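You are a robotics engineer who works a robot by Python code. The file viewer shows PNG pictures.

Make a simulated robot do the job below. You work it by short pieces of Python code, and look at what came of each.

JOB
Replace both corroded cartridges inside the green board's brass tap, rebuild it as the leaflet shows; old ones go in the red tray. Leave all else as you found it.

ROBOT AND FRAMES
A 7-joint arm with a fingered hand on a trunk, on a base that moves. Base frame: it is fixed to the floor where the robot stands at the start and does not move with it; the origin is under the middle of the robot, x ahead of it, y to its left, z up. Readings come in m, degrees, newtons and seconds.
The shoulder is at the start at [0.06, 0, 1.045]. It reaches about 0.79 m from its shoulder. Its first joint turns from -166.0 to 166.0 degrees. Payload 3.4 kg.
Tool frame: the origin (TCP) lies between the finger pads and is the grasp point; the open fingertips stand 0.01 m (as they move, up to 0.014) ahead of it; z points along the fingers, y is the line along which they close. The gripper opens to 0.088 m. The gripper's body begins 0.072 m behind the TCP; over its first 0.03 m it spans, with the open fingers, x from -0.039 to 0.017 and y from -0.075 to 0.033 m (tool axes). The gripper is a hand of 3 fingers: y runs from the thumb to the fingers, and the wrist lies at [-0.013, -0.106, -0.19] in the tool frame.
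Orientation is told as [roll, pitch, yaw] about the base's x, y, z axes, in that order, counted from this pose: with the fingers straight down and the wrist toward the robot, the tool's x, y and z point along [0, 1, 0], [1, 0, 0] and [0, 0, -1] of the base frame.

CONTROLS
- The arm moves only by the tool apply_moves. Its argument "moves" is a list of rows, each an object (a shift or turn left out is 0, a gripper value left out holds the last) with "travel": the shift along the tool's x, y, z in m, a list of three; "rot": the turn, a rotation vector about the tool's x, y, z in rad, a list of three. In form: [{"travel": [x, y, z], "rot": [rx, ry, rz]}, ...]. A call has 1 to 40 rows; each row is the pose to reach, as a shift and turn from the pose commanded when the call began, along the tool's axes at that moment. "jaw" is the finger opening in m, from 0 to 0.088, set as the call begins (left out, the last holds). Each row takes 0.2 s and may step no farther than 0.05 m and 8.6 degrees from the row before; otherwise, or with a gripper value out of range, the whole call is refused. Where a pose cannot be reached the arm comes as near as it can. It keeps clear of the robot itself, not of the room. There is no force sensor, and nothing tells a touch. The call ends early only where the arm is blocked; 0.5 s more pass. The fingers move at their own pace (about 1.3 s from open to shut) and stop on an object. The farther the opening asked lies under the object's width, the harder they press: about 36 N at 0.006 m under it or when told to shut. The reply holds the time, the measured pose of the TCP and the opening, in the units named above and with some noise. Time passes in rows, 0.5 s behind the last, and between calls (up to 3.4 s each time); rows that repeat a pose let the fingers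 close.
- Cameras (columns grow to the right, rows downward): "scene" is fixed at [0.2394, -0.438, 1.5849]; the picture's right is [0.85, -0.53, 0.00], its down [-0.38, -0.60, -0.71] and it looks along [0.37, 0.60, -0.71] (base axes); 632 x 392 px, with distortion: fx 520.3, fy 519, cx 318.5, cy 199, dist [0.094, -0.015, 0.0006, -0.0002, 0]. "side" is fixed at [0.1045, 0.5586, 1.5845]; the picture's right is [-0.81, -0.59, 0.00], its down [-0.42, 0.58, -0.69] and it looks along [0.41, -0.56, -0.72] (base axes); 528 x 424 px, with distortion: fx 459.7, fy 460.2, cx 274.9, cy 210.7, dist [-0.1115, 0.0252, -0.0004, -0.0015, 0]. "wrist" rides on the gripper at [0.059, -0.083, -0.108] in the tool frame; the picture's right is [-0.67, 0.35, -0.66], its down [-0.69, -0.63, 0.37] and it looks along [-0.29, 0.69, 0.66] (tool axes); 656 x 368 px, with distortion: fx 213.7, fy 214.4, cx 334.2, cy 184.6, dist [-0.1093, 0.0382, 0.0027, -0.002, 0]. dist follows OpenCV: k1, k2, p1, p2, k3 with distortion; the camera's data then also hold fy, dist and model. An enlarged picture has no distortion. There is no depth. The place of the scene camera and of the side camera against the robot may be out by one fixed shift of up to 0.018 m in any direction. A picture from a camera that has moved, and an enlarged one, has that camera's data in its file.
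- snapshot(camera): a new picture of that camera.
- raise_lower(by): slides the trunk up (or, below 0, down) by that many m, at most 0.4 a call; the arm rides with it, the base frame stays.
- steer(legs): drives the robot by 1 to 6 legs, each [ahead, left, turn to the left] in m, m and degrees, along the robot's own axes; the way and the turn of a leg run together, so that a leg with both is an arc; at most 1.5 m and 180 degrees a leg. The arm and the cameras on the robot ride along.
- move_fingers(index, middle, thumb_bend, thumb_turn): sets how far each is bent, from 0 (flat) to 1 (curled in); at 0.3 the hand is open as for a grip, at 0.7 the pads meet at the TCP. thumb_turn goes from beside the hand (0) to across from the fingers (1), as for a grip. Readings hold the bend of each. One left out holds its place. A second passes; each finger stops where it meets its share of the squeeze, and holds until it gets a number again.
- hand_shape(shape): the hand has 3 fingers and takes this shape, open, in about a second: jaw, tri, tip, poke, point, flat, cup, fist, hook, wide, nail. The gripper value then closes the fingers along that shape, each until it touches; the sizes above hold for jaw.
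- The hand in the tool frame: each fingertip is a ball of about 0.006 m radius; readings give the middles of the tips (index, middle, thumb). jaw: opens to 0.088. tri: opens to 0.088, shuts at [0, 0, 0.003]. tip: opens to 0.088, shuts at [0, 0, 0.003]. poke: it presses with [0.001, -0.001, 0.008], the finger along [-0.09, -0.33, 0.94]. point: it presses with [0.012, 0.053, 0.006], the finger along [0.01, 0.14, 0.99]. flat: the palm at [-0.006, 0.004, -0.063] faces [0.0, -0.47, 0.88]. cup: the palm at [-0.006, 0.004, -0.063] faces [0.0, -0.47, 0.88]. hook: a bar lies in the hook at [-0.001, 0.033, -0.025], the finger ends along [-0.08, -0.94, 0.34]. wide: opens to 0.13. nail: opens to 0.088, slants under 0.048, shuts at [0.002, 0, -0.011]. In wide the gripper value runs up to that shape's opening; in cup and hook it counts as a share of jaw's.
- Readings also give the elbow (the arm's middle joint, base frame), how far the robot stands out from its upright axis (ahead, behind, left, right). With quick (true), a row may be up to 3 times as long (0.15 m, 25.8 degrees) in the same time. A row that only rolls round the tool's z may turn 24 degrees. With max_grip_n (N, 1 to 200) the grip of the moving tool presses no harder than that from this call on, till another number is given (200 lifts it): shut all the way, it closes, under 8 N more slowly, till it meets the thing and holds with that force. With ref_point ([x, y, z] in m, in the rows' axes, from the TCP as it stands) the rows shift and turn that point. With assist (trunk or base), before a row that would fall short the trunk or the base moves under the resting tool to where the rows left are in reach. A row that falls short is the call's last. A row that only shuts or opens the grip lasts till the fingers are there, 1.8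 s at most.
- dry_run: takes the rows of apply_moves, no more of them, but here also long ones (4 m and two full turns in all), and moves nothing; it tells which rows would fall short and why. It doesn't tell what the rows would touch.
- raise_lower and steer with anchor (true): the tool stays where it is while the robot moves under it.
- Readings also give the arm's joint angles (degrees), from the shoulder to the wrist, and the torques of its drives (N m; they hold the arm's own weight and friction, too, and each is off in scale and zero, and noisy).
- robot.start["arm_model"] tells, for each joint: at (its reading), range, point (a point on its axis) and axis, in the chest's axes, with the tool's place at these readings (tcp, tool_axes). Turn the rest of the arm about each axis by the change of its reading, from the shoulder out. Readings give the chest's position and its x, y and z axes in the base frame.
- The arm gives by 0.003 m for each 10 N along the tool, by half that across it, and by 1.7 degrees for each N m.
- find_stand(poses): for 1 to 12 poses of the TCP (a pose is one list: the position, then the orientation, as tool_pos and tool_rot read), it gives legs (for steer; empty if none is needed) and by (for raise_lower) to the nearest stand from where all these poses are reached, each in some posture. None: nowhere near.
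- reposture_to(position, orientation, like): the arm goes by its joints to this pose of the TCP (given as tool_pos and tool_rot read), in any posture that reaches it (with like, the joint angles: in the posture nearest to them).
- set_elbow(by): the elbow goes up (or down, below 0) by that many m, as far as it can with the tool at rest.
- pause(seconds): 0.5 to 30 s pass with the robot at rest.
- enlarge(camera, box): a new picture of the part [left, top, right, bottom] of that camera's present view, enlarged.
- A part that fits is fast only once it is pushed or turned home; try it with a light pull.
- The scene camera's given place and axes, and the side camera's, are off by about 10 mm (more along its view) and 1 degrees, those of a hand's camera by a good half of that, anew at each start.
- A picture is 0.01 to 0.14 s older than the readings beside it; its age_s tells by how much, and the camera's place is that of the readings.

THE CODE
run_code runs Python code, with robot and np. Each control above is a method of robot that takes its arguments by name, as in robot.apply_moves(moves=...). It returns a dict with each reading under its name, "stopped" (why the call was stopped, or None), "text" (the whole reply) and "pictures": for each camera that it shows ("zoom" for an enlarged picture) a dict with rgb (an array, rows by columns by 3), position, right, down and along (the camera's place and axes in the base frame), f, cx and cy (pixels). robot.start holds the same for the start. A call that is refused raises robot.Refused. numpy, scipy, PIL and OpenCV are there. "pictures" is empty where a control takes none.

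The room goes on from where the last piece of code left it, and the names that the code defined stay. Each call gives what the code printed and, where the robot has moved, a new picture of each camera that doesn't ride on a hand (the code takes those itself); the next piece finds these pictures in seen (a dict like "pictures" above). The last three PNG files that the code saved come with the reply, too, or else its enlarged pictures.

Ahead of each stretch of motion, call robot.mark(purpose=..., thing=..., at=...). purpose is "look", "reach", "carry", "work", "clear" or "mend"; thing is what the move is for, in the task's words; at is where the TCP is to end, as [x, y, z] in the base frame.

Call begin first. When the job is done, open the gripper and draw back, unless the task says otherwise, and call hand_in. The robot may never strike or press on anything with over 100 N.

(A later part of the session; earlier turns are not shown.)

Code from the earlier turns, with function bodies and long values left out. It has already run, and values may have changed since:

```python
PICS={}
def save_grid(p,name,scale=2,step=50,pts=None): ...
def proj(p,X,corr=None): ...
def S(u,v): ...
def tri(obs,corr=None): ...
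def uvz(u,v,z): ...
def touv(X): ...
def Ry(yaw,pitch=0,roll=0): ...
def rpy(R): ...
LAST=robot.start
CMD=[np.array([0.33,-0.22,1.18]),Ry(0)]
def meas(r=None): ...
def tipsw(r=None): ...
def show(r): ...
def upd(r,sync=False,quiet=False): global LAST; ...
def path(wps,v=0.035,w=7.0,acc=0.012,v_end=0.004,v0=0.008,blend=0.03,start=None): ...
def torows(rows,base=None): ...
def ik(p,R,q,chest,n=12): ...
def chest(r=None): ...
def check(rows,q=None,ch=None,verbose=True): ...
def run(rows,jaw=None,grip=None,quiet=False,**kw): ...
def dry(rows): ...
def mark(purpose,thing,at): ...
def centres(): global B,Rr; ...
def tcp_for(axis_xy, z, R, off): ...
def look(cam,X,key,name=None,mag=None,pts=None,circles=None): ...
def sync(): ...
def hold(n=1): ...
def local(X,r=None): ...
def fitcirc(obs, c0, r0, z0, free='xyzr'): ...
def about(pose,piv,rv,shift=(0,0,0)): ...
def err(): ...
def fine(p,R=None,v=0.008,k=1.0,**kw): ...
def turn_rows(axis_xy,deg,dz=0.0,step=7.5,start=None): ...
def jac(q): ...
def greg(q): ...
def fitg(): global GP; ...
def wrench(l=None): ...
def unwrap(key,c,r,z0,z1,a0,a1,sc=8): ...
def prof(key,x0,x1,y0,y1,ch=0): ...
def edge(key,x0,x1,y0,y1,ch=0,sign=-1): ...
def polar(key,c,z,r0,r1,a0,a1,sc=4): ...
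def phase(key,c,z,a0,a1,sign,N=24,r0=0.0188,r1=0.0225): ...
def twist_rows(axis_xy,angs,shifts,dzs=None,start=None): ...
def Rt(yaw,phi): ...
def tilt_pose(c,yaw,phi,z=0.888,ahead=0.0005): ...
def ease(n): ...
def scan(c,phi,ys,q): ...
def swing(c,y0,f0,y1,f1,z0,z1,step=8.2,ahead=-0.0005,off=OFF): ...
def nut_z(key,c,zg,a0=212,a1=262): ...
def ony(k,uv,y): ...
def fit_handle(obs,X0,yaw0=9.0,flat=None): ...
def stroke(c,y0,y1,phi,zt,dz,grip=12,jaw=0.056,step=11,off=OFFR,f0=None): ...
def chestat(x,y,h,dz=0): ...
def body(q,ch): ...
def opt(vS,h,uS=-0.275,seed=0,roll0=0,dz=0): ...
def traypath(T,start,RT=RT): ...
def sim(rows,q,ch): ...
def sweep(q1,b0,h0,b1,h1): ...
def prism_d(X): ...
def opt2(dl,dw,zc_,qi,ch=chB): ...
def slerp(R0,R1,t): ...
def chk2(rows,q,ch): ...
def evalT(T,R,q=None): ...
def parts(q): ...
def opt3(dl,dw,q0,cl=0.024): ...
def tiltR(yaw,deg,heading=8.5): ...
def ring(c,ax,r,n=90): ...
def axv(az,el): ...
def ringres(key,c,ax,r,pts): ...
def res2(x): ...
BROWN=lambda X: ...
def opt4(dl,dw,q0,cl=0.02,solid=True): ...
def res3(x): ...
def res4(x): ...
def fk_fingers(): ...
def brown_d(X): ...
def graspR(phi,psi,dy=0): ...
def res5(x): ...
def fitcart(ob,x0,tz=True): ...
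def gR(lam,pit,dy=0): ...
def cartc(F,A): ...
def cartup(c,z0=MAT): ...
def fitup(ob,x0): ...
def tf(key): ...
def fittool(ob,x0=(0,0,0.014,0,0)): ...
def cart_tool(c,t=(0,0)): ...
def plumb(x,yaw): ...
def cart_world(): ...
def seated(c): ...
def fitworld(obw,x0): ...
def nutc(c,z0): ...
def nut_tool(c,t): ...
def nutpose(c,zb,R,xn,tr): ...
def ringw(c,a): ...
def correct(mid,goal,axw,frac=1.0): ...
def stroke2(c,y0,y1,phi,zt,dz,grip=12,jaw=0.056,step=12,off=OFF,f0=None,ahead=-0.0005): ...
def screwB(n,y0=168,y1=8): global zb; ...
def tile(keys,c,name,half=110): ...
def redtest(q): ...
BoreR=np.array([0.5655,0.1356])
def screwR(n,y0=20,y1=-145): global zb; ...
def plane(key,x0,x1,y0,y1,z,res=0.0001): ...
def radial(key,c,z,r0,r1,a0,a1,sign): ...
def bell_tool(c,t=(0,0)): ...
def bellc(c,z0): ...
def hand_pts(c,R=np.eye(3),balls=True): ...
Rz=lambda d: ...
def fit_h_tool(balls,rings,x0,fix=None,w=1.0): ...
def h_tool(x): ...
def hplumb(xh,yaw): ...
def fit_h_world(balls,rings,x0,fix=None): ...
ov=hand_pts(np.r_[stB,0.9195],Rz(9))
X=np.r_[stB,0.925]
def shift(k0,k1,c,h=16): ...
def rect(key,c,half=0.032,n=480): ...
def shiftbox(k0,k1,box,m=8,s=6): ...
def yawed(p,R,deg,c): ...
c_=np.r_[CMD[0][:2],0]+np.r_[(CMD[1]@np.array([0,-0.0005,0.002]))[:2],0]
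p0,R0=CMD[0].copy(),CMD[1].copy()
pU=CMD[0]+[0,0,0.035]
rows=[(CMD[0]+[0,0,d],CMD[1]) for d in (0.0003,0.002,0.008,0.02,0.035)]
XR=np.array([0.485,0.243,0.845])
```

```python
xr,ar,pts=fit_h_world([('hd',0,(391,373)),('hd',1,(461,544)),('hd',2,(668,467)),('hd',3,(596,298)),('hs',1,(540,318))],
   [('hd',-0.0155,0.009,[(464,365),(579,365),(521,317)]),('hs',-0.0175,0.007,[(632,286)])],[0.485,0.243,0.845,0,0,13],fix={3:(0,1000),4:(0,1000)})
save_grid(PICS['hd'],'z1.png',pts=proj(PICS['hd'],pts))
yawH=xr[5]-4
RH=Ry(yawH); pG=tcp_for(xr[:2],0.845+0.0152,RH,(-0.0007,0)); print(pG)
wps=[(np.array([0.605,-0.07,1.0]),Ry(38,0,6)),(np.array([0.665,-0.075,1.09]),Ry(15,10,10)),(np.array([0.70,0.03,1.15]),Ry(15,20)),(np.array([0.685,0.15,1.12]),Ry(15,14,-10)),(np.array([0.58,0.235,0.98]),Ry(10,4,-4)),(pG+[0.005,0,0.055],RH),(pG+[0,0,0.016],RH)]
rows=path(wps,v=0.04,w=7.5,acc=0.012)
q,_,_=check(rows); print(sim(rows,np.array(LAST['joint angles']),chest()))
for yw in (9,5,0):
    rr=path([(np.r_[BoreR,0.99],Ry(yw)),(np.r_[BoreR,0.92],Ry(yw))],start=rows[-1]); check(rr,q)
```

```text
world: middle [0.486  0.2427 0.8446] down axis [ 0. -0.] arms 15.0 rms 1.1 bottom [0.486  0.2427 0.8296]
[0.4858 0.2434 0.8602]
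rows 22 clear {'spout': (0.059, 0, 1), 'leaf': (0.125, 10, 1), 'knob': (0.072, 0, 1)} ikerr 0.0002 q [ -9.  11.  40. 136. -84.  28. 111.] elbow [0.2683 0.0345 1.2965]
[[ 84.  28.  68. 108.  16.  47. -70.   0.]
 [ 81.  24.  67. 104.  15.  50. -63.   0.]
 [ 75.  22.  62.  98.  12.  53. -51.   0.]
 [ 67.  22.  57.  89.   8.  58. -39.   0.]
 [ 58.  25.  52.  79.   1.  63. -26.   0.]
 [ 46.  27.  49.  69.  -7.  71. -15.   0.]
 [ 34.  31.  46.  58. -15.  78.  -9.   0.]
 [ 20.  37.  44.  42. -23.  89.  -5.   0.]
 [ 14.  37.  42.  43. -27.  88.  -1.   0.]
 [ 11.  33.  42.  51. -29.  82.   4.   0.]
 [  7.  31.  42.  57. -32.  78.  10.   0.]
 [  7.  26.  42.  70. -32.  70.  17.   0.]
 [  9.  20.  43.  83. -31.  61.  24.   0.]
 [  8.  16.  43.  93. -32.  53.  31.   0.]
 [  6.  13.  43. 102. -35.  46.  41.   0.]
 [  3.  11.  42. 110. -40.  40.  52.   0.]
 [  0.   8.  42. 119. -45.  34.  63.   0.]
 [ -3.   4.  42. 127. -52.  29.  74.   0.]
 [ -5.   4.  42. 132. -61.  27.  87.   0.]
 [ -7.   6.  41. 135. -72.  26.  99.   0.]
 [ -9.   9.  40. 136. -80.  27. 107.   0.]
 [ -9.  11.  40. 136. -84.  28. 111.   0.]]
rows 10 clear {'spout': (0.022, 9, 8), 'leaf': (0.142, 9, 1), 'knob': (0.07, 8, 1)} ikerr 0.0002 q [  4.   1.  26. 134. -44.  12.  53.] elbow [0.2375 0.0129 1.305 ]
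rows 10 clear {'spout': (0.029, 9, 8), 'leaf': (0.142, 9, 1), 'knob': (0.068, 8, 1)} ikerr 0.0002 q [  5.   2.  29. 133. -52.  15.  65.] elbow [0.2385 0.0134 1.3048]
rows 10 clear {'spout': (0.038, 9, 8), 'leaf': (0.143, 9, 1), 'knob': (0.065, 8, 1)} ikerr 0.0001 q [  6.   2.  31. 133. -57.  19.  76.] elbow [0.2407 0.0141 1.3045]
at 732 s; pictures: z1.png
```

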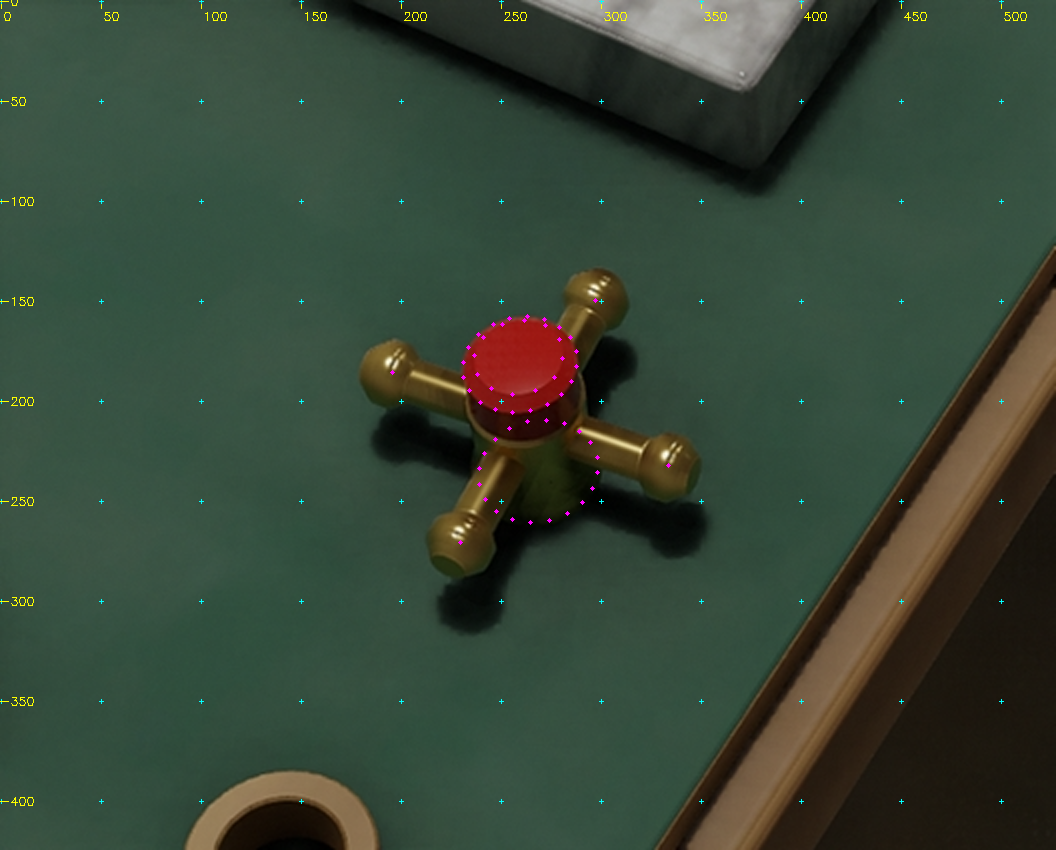

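```python
d=dry(rows)
mark('reach','red cross handle',pG)
run(rows,jaw=0.025,grip=7); print(wrench())
hp=hand_pts(xr[:3],Rz(xr[5]))
look('wrist',meas()[0]+meas()[1]@np.array([0,0,0.02]),'w','z1.png',pts=np.vstack([hp,tipsw()]))
look('side',xr[:3]+[0,0,0.015],'sd','z2.png',pts=np.vstack([hp,tipsw()])); look('scene',xr[:3]+[0,0,0.015],'sc','z3.png',pts=np.vstack([hp,tipsw()]));
```

```text
dry: every row is in reach
fingertips at the last pose, as now bent (base frame): [[0.507, 0.253, 0.873], [0.513, 0.24, 0.873], [0.462, 0.239, 0.873]]
t 738.0 stop None pos [0.4843 0.2437 0.8758] rot [-0.1, 0.1, 11.0] err mm [-1.5  0.3 -0.4] w 0.0271
  tips [[0.0051, 0.018, 0.0032], [-0.0087, 0.019, 0.0029], [-0.0003, -0.0193, 0.0016]] q [-11.6, 10.4, 37.8, 135.9, -82.6, 27.4, 110.3] tq [0.56, -6.11, 0.45, -3.58, -0.12, 0.0, 0.01] elbow [0.2663, 0.035, 1.2978]
[-1.52 -1.7   0.86 -0.07  0.13 -0.09]
at 738 s; pictures: scene, side, z1.png, z2.png, z3.png
```

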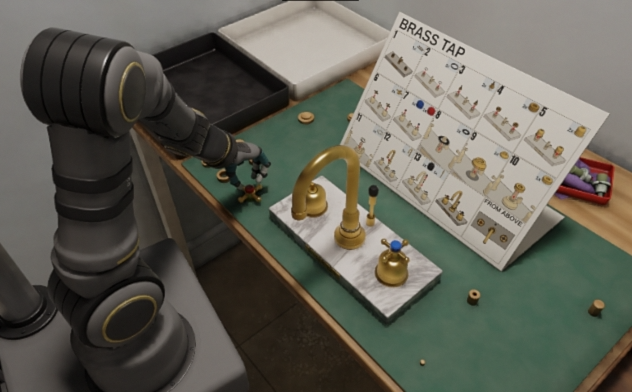

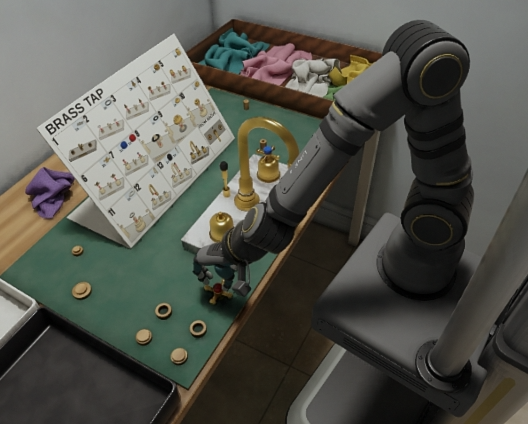

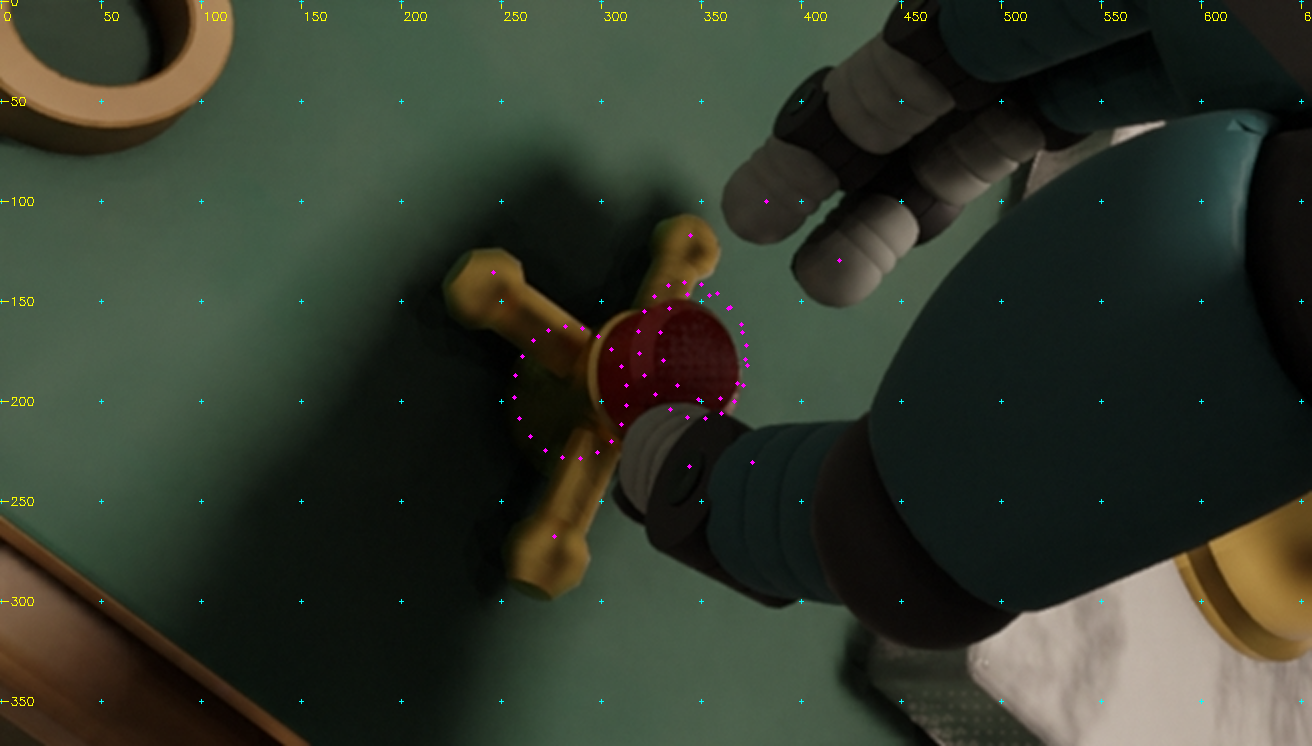

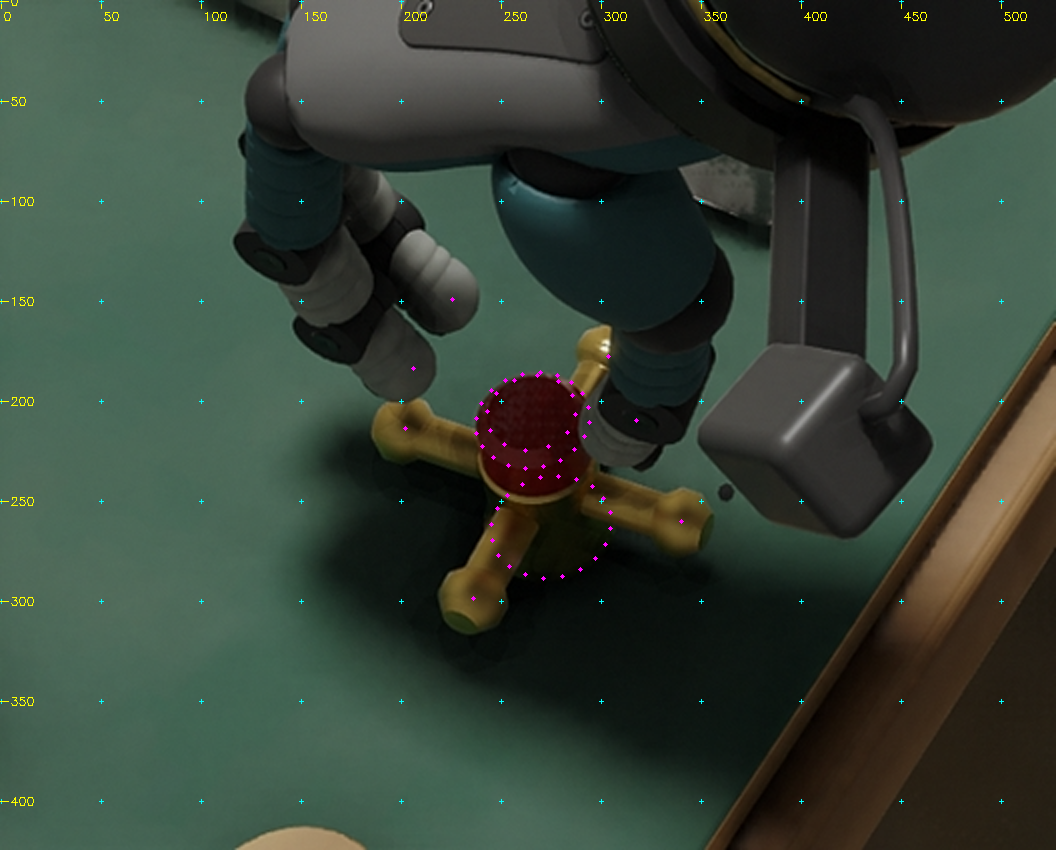

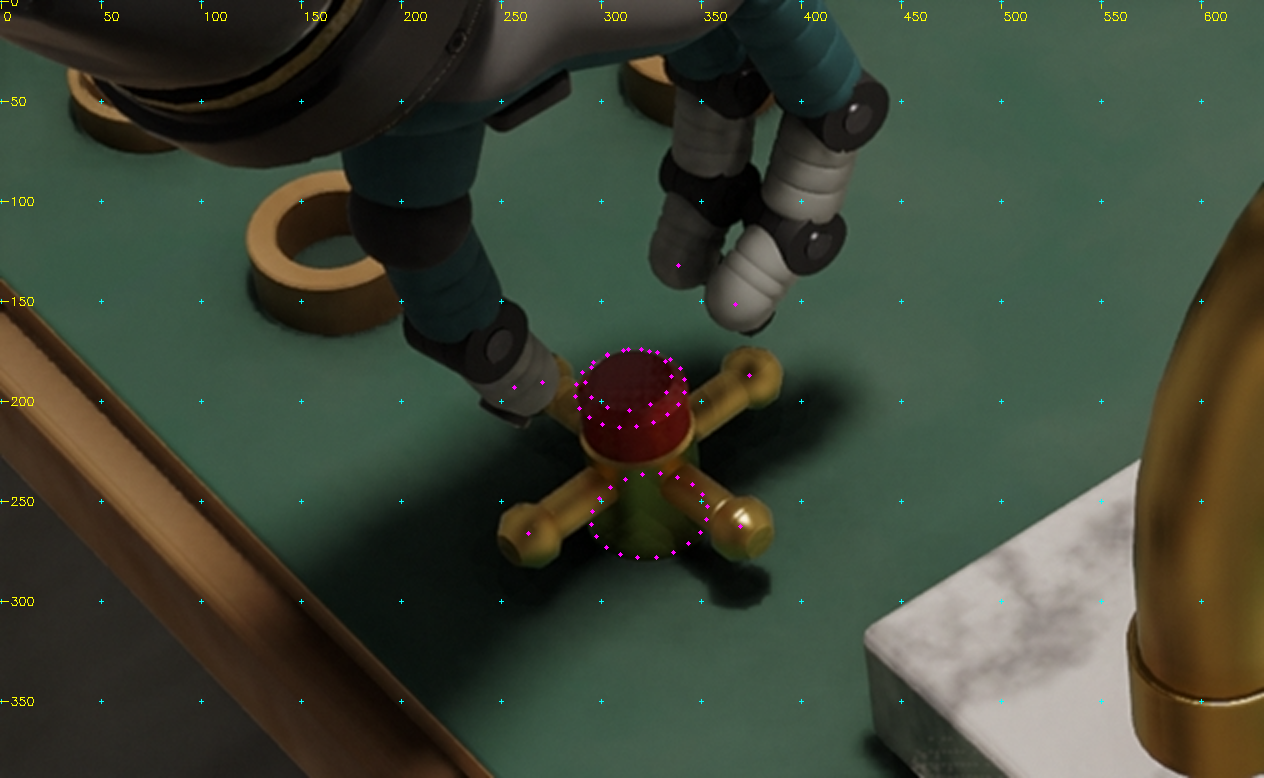

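```python
tf('w')
xt=fit_h_tool([('w',0,(484,289)),('w',1,(686,248)),('w',3,(549,558))],[('w',-0.0075,0.009,[(597,372),(604,340),(606,405),(630,314)]),('w',-0.0175,0.007,[(739,370),(722,318),(655,365)])],[0,0,0.031,0,0,-4],fix={3:(0,300),4:(0,300)})
print('expected from the fixed cameras',local(xr[:3]))
save_grid(PICS['w'],'z1.png',pts=proj(PICS['wT'],h_tool(xt)))
print(tri([('sc',S(739,298)),('sd',S(444,298))]),tri([('sc',S(685,258)),('sd',S(403,365))]),tipsw())
```

```text
tool: middle [-0.0015 -0.0008  0.0303] tilt [-0.1 -0. ] arms -4.7 rms 1.0 cap mid [-0.0014 -0.0008  0.0188] bottom [-0.0015 -0.0008  0.0453]
expected from the fixed cameras [-0.0012  0.0015  0.0312]
(array([0.5057, 0.2395, 0.8731]), np.float64(9.323314787105257e-06)) (array([0.5026, 0.2527, 0.8729]), np.float64(4.735574778920823e-05)) [[0.501  0.2521 0.8726]
 [0.5046 0.2388 0.8729]
 [0.4654 0.2397 0.8742]]
at 738 s; pictures: z1.png
```

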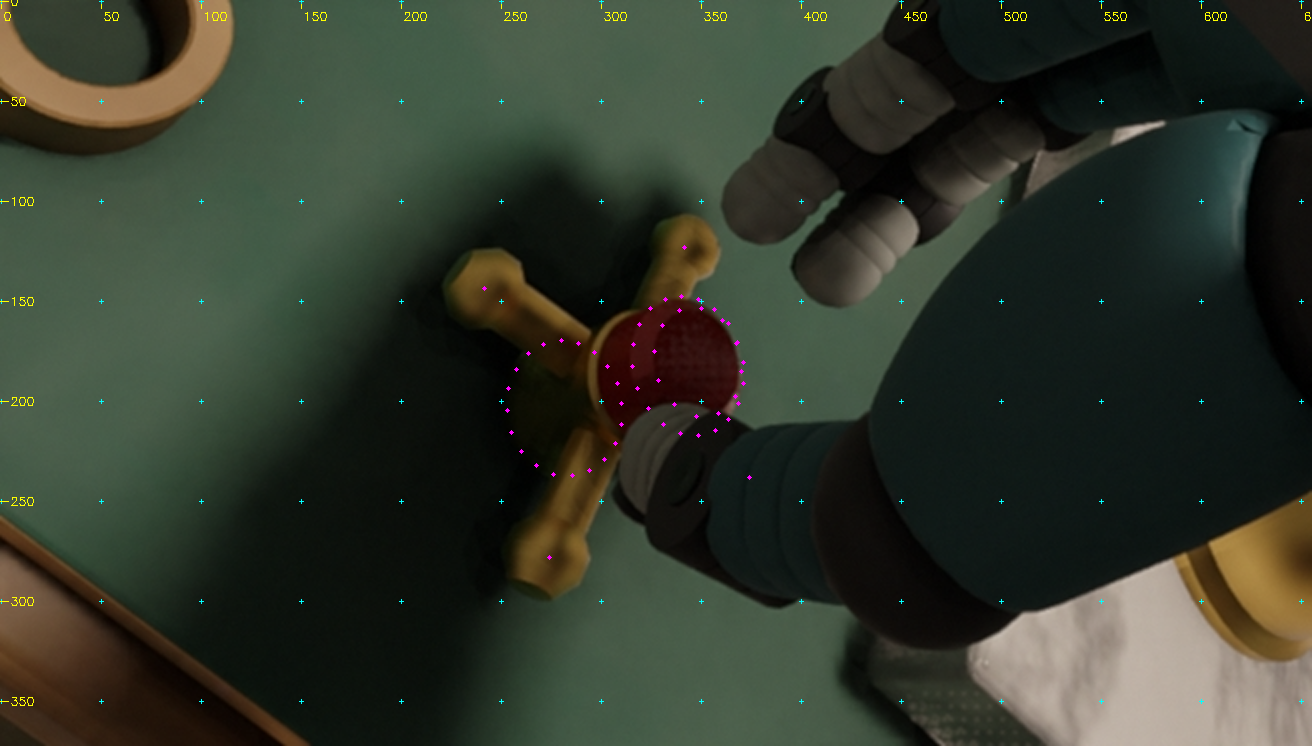

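```python
R=CMD[1].copy(); pG=CMD[0]+R@np.array([-0.0007,-0.0004,0.0156])
mark('reach','red cross handle',pG)
rows=path([(pG+[0,0,0.008],R),(pG,R)],v=0.006,acc=0.004,v_end=0.0015,v0=0.003,blend=0.002)
run(rows); print(wrench())
look('wrist',meas()[0]+meas()[1]@np.array([0,0,0.02]),'w'); tf('w')
save_grid(PICS['w'],'z1.png',pts=proj(PICS['wT'],h_tool(np.array([-0.0007,0,0.0147,0,0,-4.7]))))
look('side',xr[:3]+[0,0,0.015],'sd','z2.png',pts=hp); look('scene',xr[:3]+[0,0,0.015],'sc','z3.png',pts=hp);
```

```text
t 739.3 stop None pos [0.4856 0.2428 0.86  ] rot [-0.1, 0.1, 10.9] err mm [ 0.   0.2 -0.6] w 0.0271
  tips [[0.0051, 0.018, 0.0032], [-0.0087, 0.019, 0.0029], [-0.0003, -0.0193, 0.0016]] q [-12.6, 13.9, 36.4, 136.2, -90.3, 28.3, 117.2] tq [0.22, -6.38, 0.43, -3.46, -0.25, 0.06, 0.06] elbow [0.282, 0.0378, 1.2929]
[-0.78 -0.71 -1.81  0.01 -0.33 -0.14]
at 739 s; pictures: scene, side, z1.png, z2.png, z3.png
```

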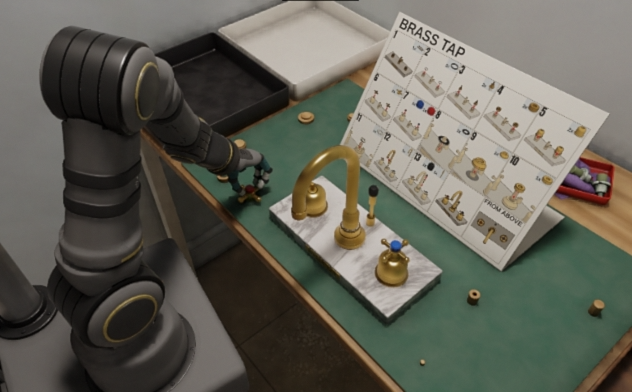

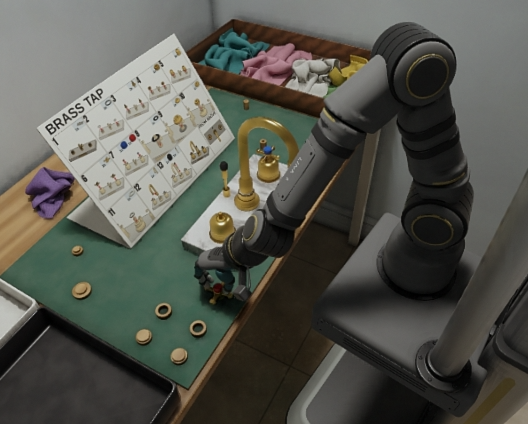

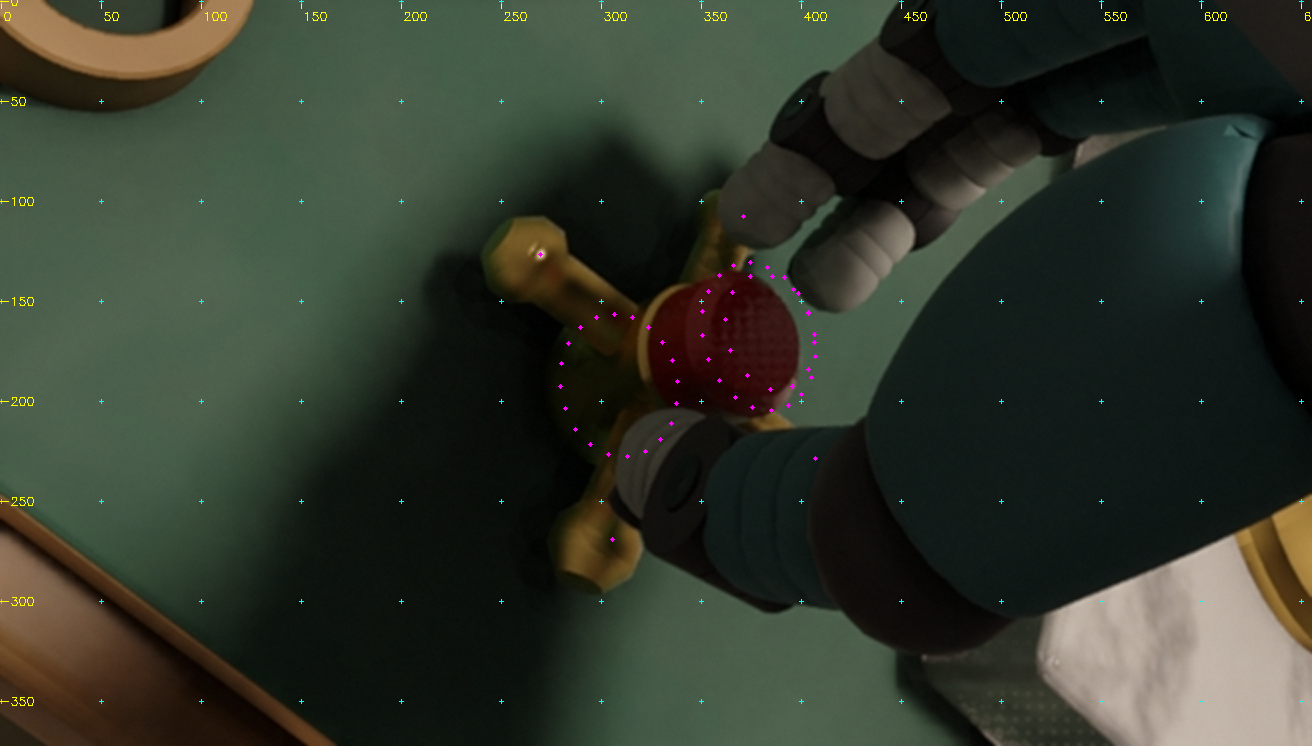

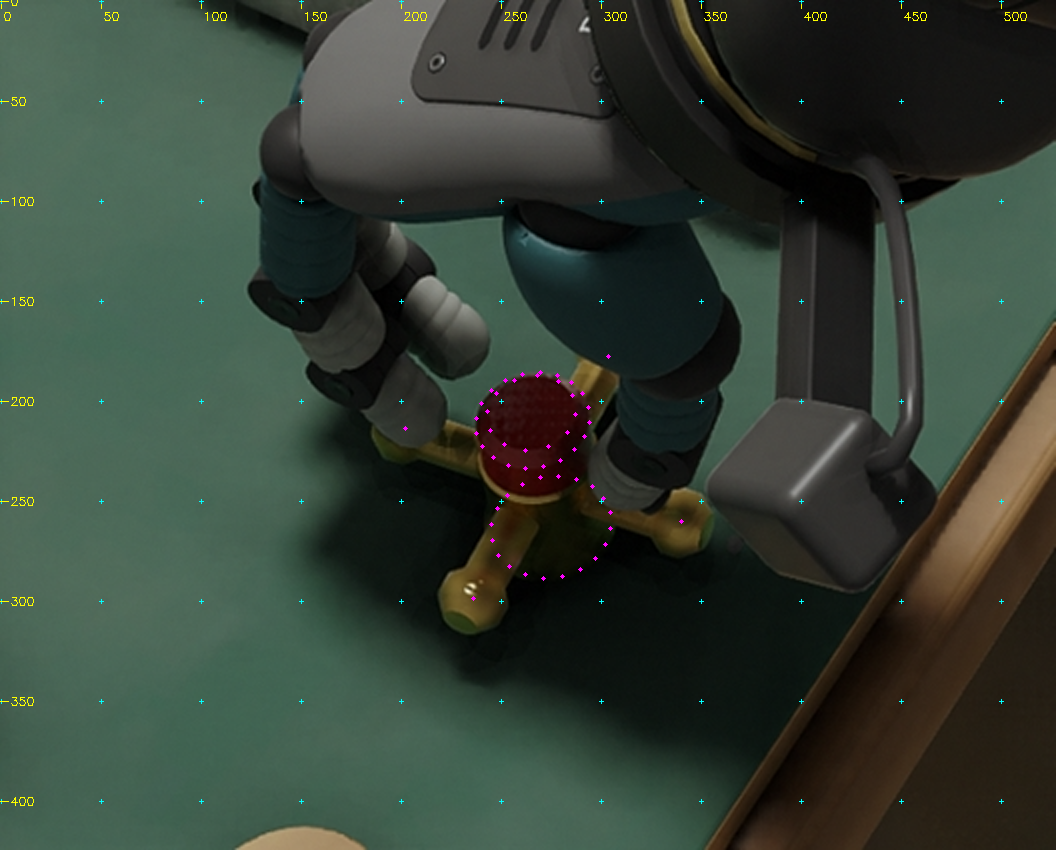

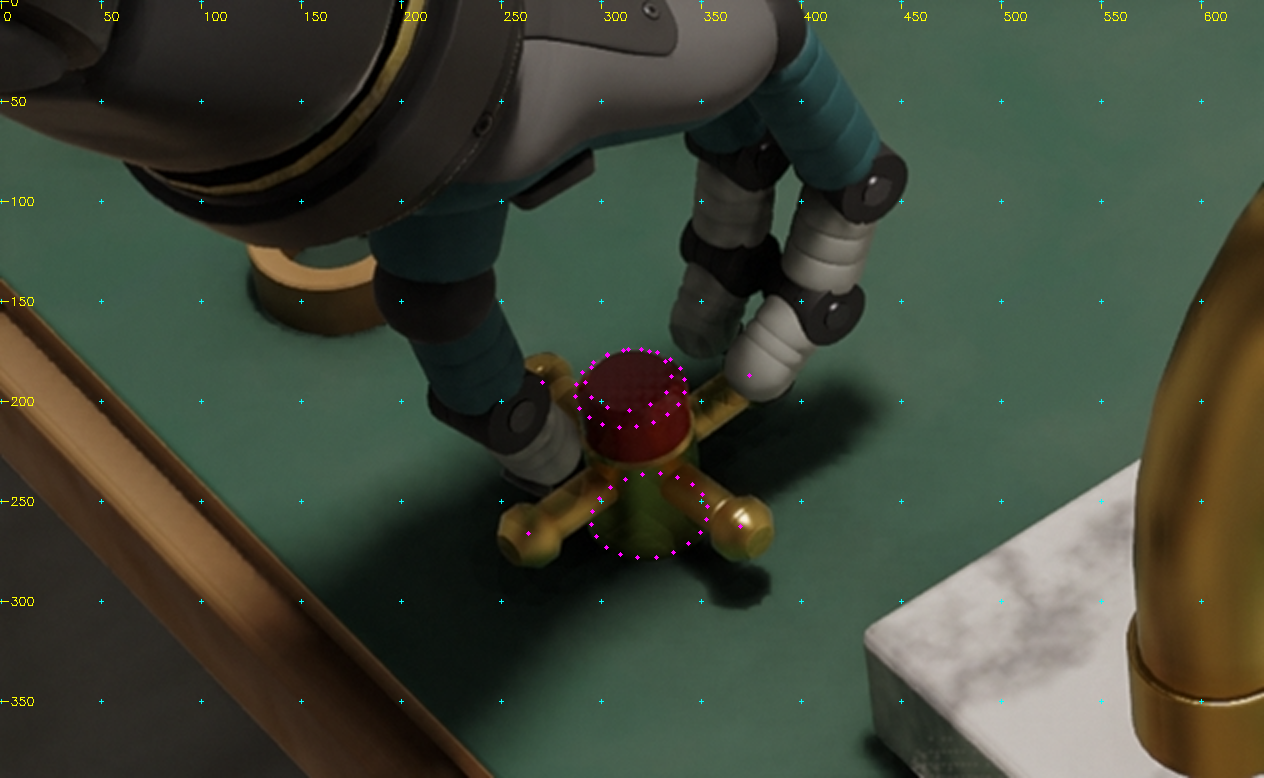

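```python
xt=fit_h_tool([('w',0,(525,259)),('w',3,(596,547))],[('w',-0.0075,0.009,[(647,345),(655,312),(655,380),(680,288)]),('w',-0.0175,0.007,[(799,350),(780,293),(711,340)])],[0,0,0.015,0,0,-4],fix={3:(0,1000),4:(0,1000),5:(-4.7,2)})
a=tri([('sc',S(759,366)),('sd',S(453,343))])[0]; b=tri([('sc',S(703,325)),('sd',S(412,411))])[0]
print(a,b,tipsw())
Rm=meas()[1]; ptrue=(a+b)/2-Rm@np.array([-0.0018,0.0185,0.003]); print(ptrue,Rm.T@(xr[:3]-ptrue))
```

```text
tool: middle [ 0.0004 -0.0016  0.0153] tilt [-0. -0.] arms -4.6 rms 0.8 cap mid [ 0.0004 -0.0016  0.0038] bottom [ 0.0004 -0.0016  0.0303]
[0.5072 0.2381 0.8578] [0.5038 0.2517 0.8577] [[0.5023 0.2512 0.8568]
 [0.5059 0.2378 0.8571]
 [0.4667 0.2389 0.8584]]
[0.487  0.2432 0.8608] [-0.0002 -0.0011  0.0162]
at 739 s; pictures: none, as the robot has not moved
```

```python
run([(CMD[0]+CMD[1]@np.array([0.0005,-0.0010,0.0008]),CMD[1])],quiet=True)
r=robot.move_fingers(index=0.652,middle=0.667,thumb_bend=0.650); upd(r); print(wrench())
look('wrist',meas()[0]+meas()[1]@np.array([0,0,0.02]),'w'); tf('w')
save_grid(PICS['w'],'z1.png',pts=proj(PICS['wT'],h_tool(np.array([-0.0007,0,0.0147,0,0,-4.7]))))
look('side',xr[:3]+[0,0,0.015],'sd','z2.png',pts=hp); look('scene',xr[:3]+[0,0,0.015],'sc','z3.png',pts=hp);
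```

```text
t 741.1 stop None pos [0.4865 0.2437 0.86  ] rot [-0.1, 0.1, 11.0] err mm [2.  0.8 0.2] w 0.0116
  tips [[0.0052, 0.0134, 0.0041], [-0.0084, 0.0119, 0.0041], [0.0002, -0.0133, 0.0022]] q [-12.7, 14.0, 36.4, 136.1, -90.4, 28.5, 117.3] tq [0.3, -6.13, 0.62, -3.3, -0.03, 0.09, -0.03] elbow [0.282, 0.0378, 1.2929]
[-1.36 -0.49 -0.08 -0.44  0.14 -0.27]
at 741 s; pictures: scene, side, z1.png, z2.png, z3.png
```

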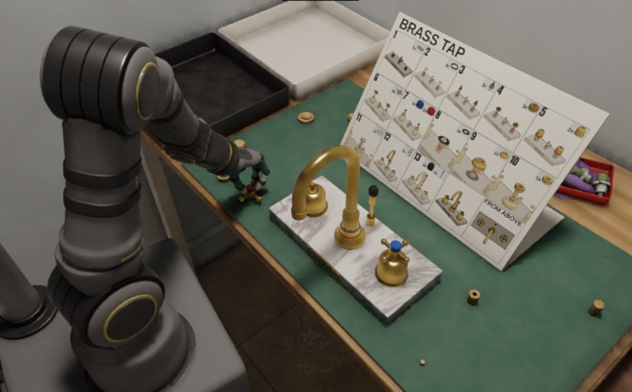

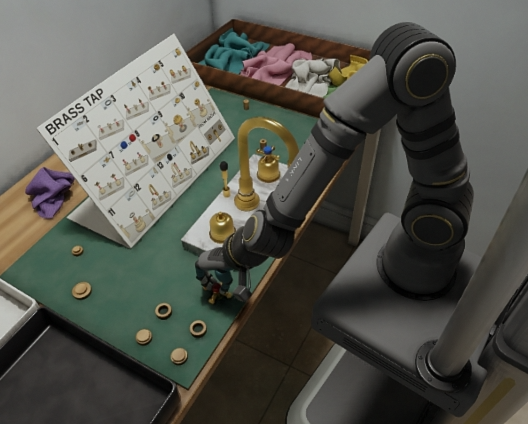

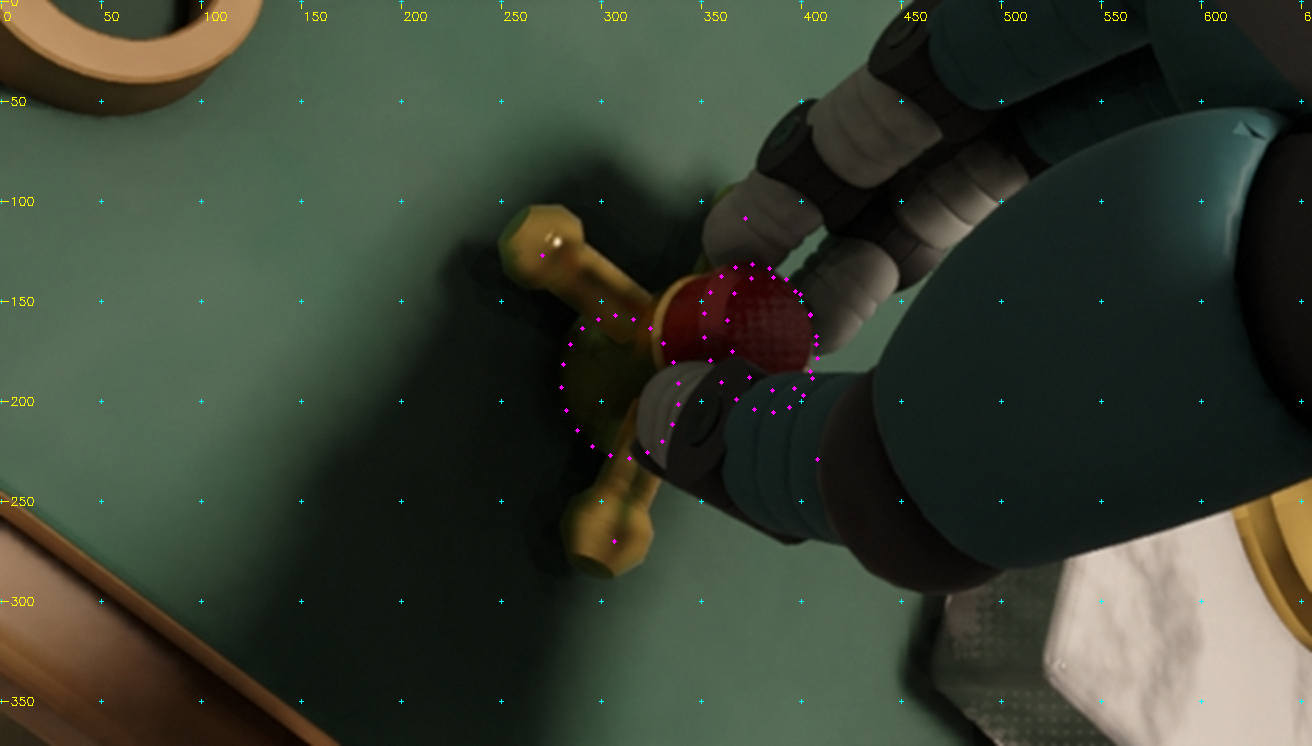

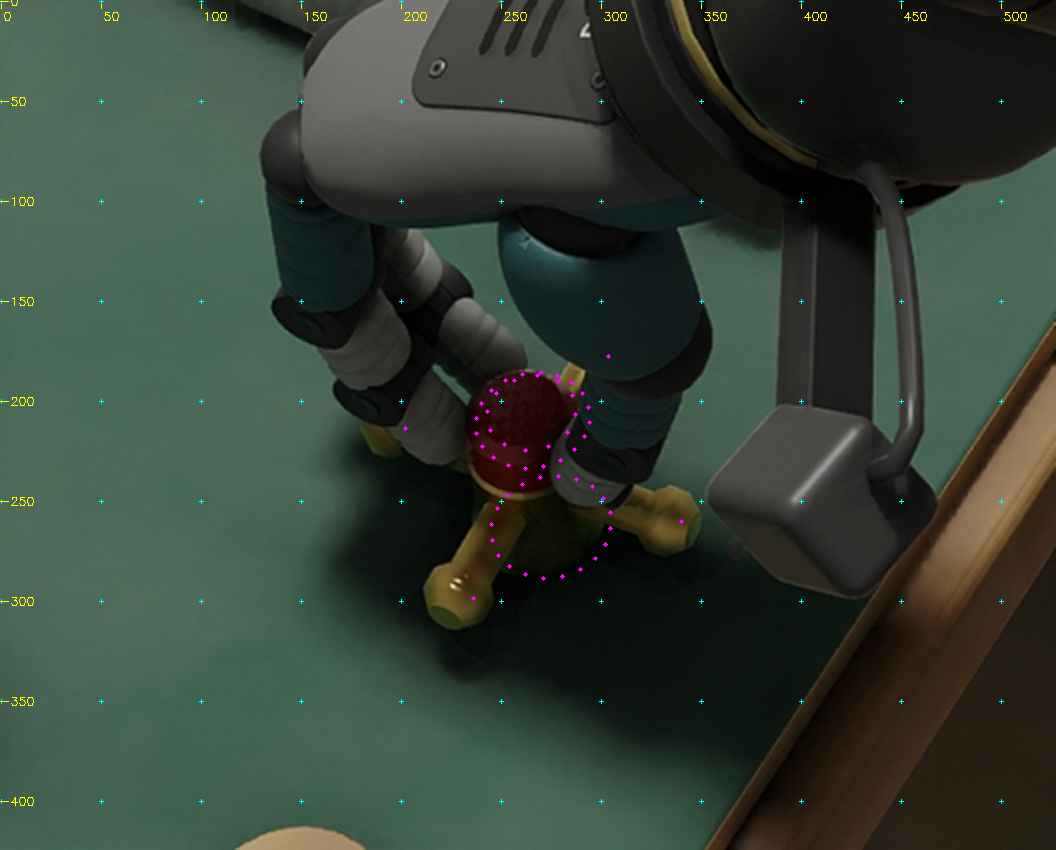

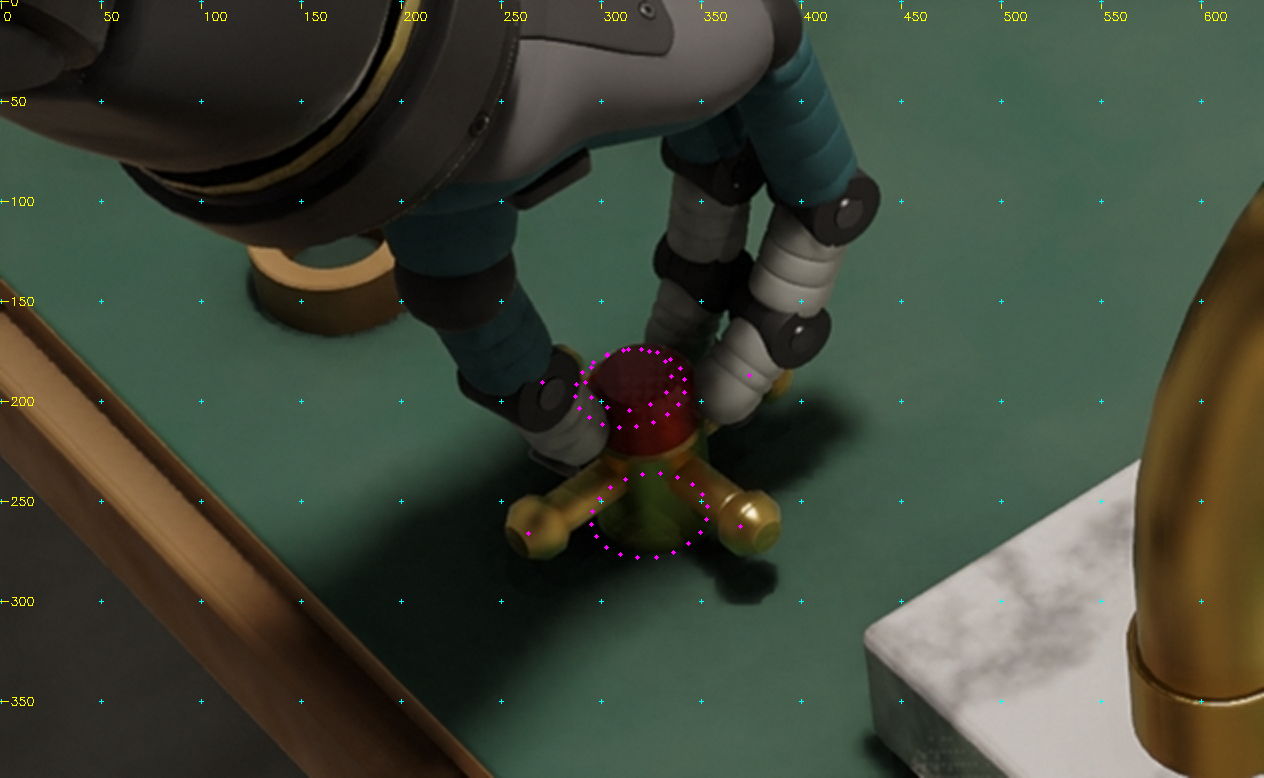

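```python
mark('carry','red cross handle',np.r_[BoreR,0.934])
R=CMD[1].copy(); p0=CMD[0].copy()
run([(p0+[0,0,d],R) for d in (0.002,0.007,0.015)]); print(wrench())
look('wrist',meas()[0]+meas()[1]@np.array([0,0,0.02]),'w','z1.png'); tf('w')
look('side',xr[:3]+[0,0,0.025],'sd','z2.png'); look('scene',xr[:3]+[0,0,0.025],'sc','z3.png');
```

```text
t 742.3 stop None pos [0.4853 0.2443 0.8731] rot [-0.1, 0.1, 11.0] err mm [ 0.8  1.4 -1.7] w 0.0108
  tips [[0.0052, 0.0127, 0.0034], [-0.0103, 0.0108, 0.0039], [0.0002, -0.0133, 0.0022]] q [-11.8, 10.7, 37.4, 136.1, -83.4, 27.3, 111.0] tq [0.45, -6.45, 0.68, -4.44, -0.13, 0.05, 0.02] elbow [0.2666, 0.0366, 1.2997]
[-0.69  0.05  2.4  -0.43  0.33 -0.25]
at 742 s; pictures: scene, side, z1.png, z2.png, z3.png
```

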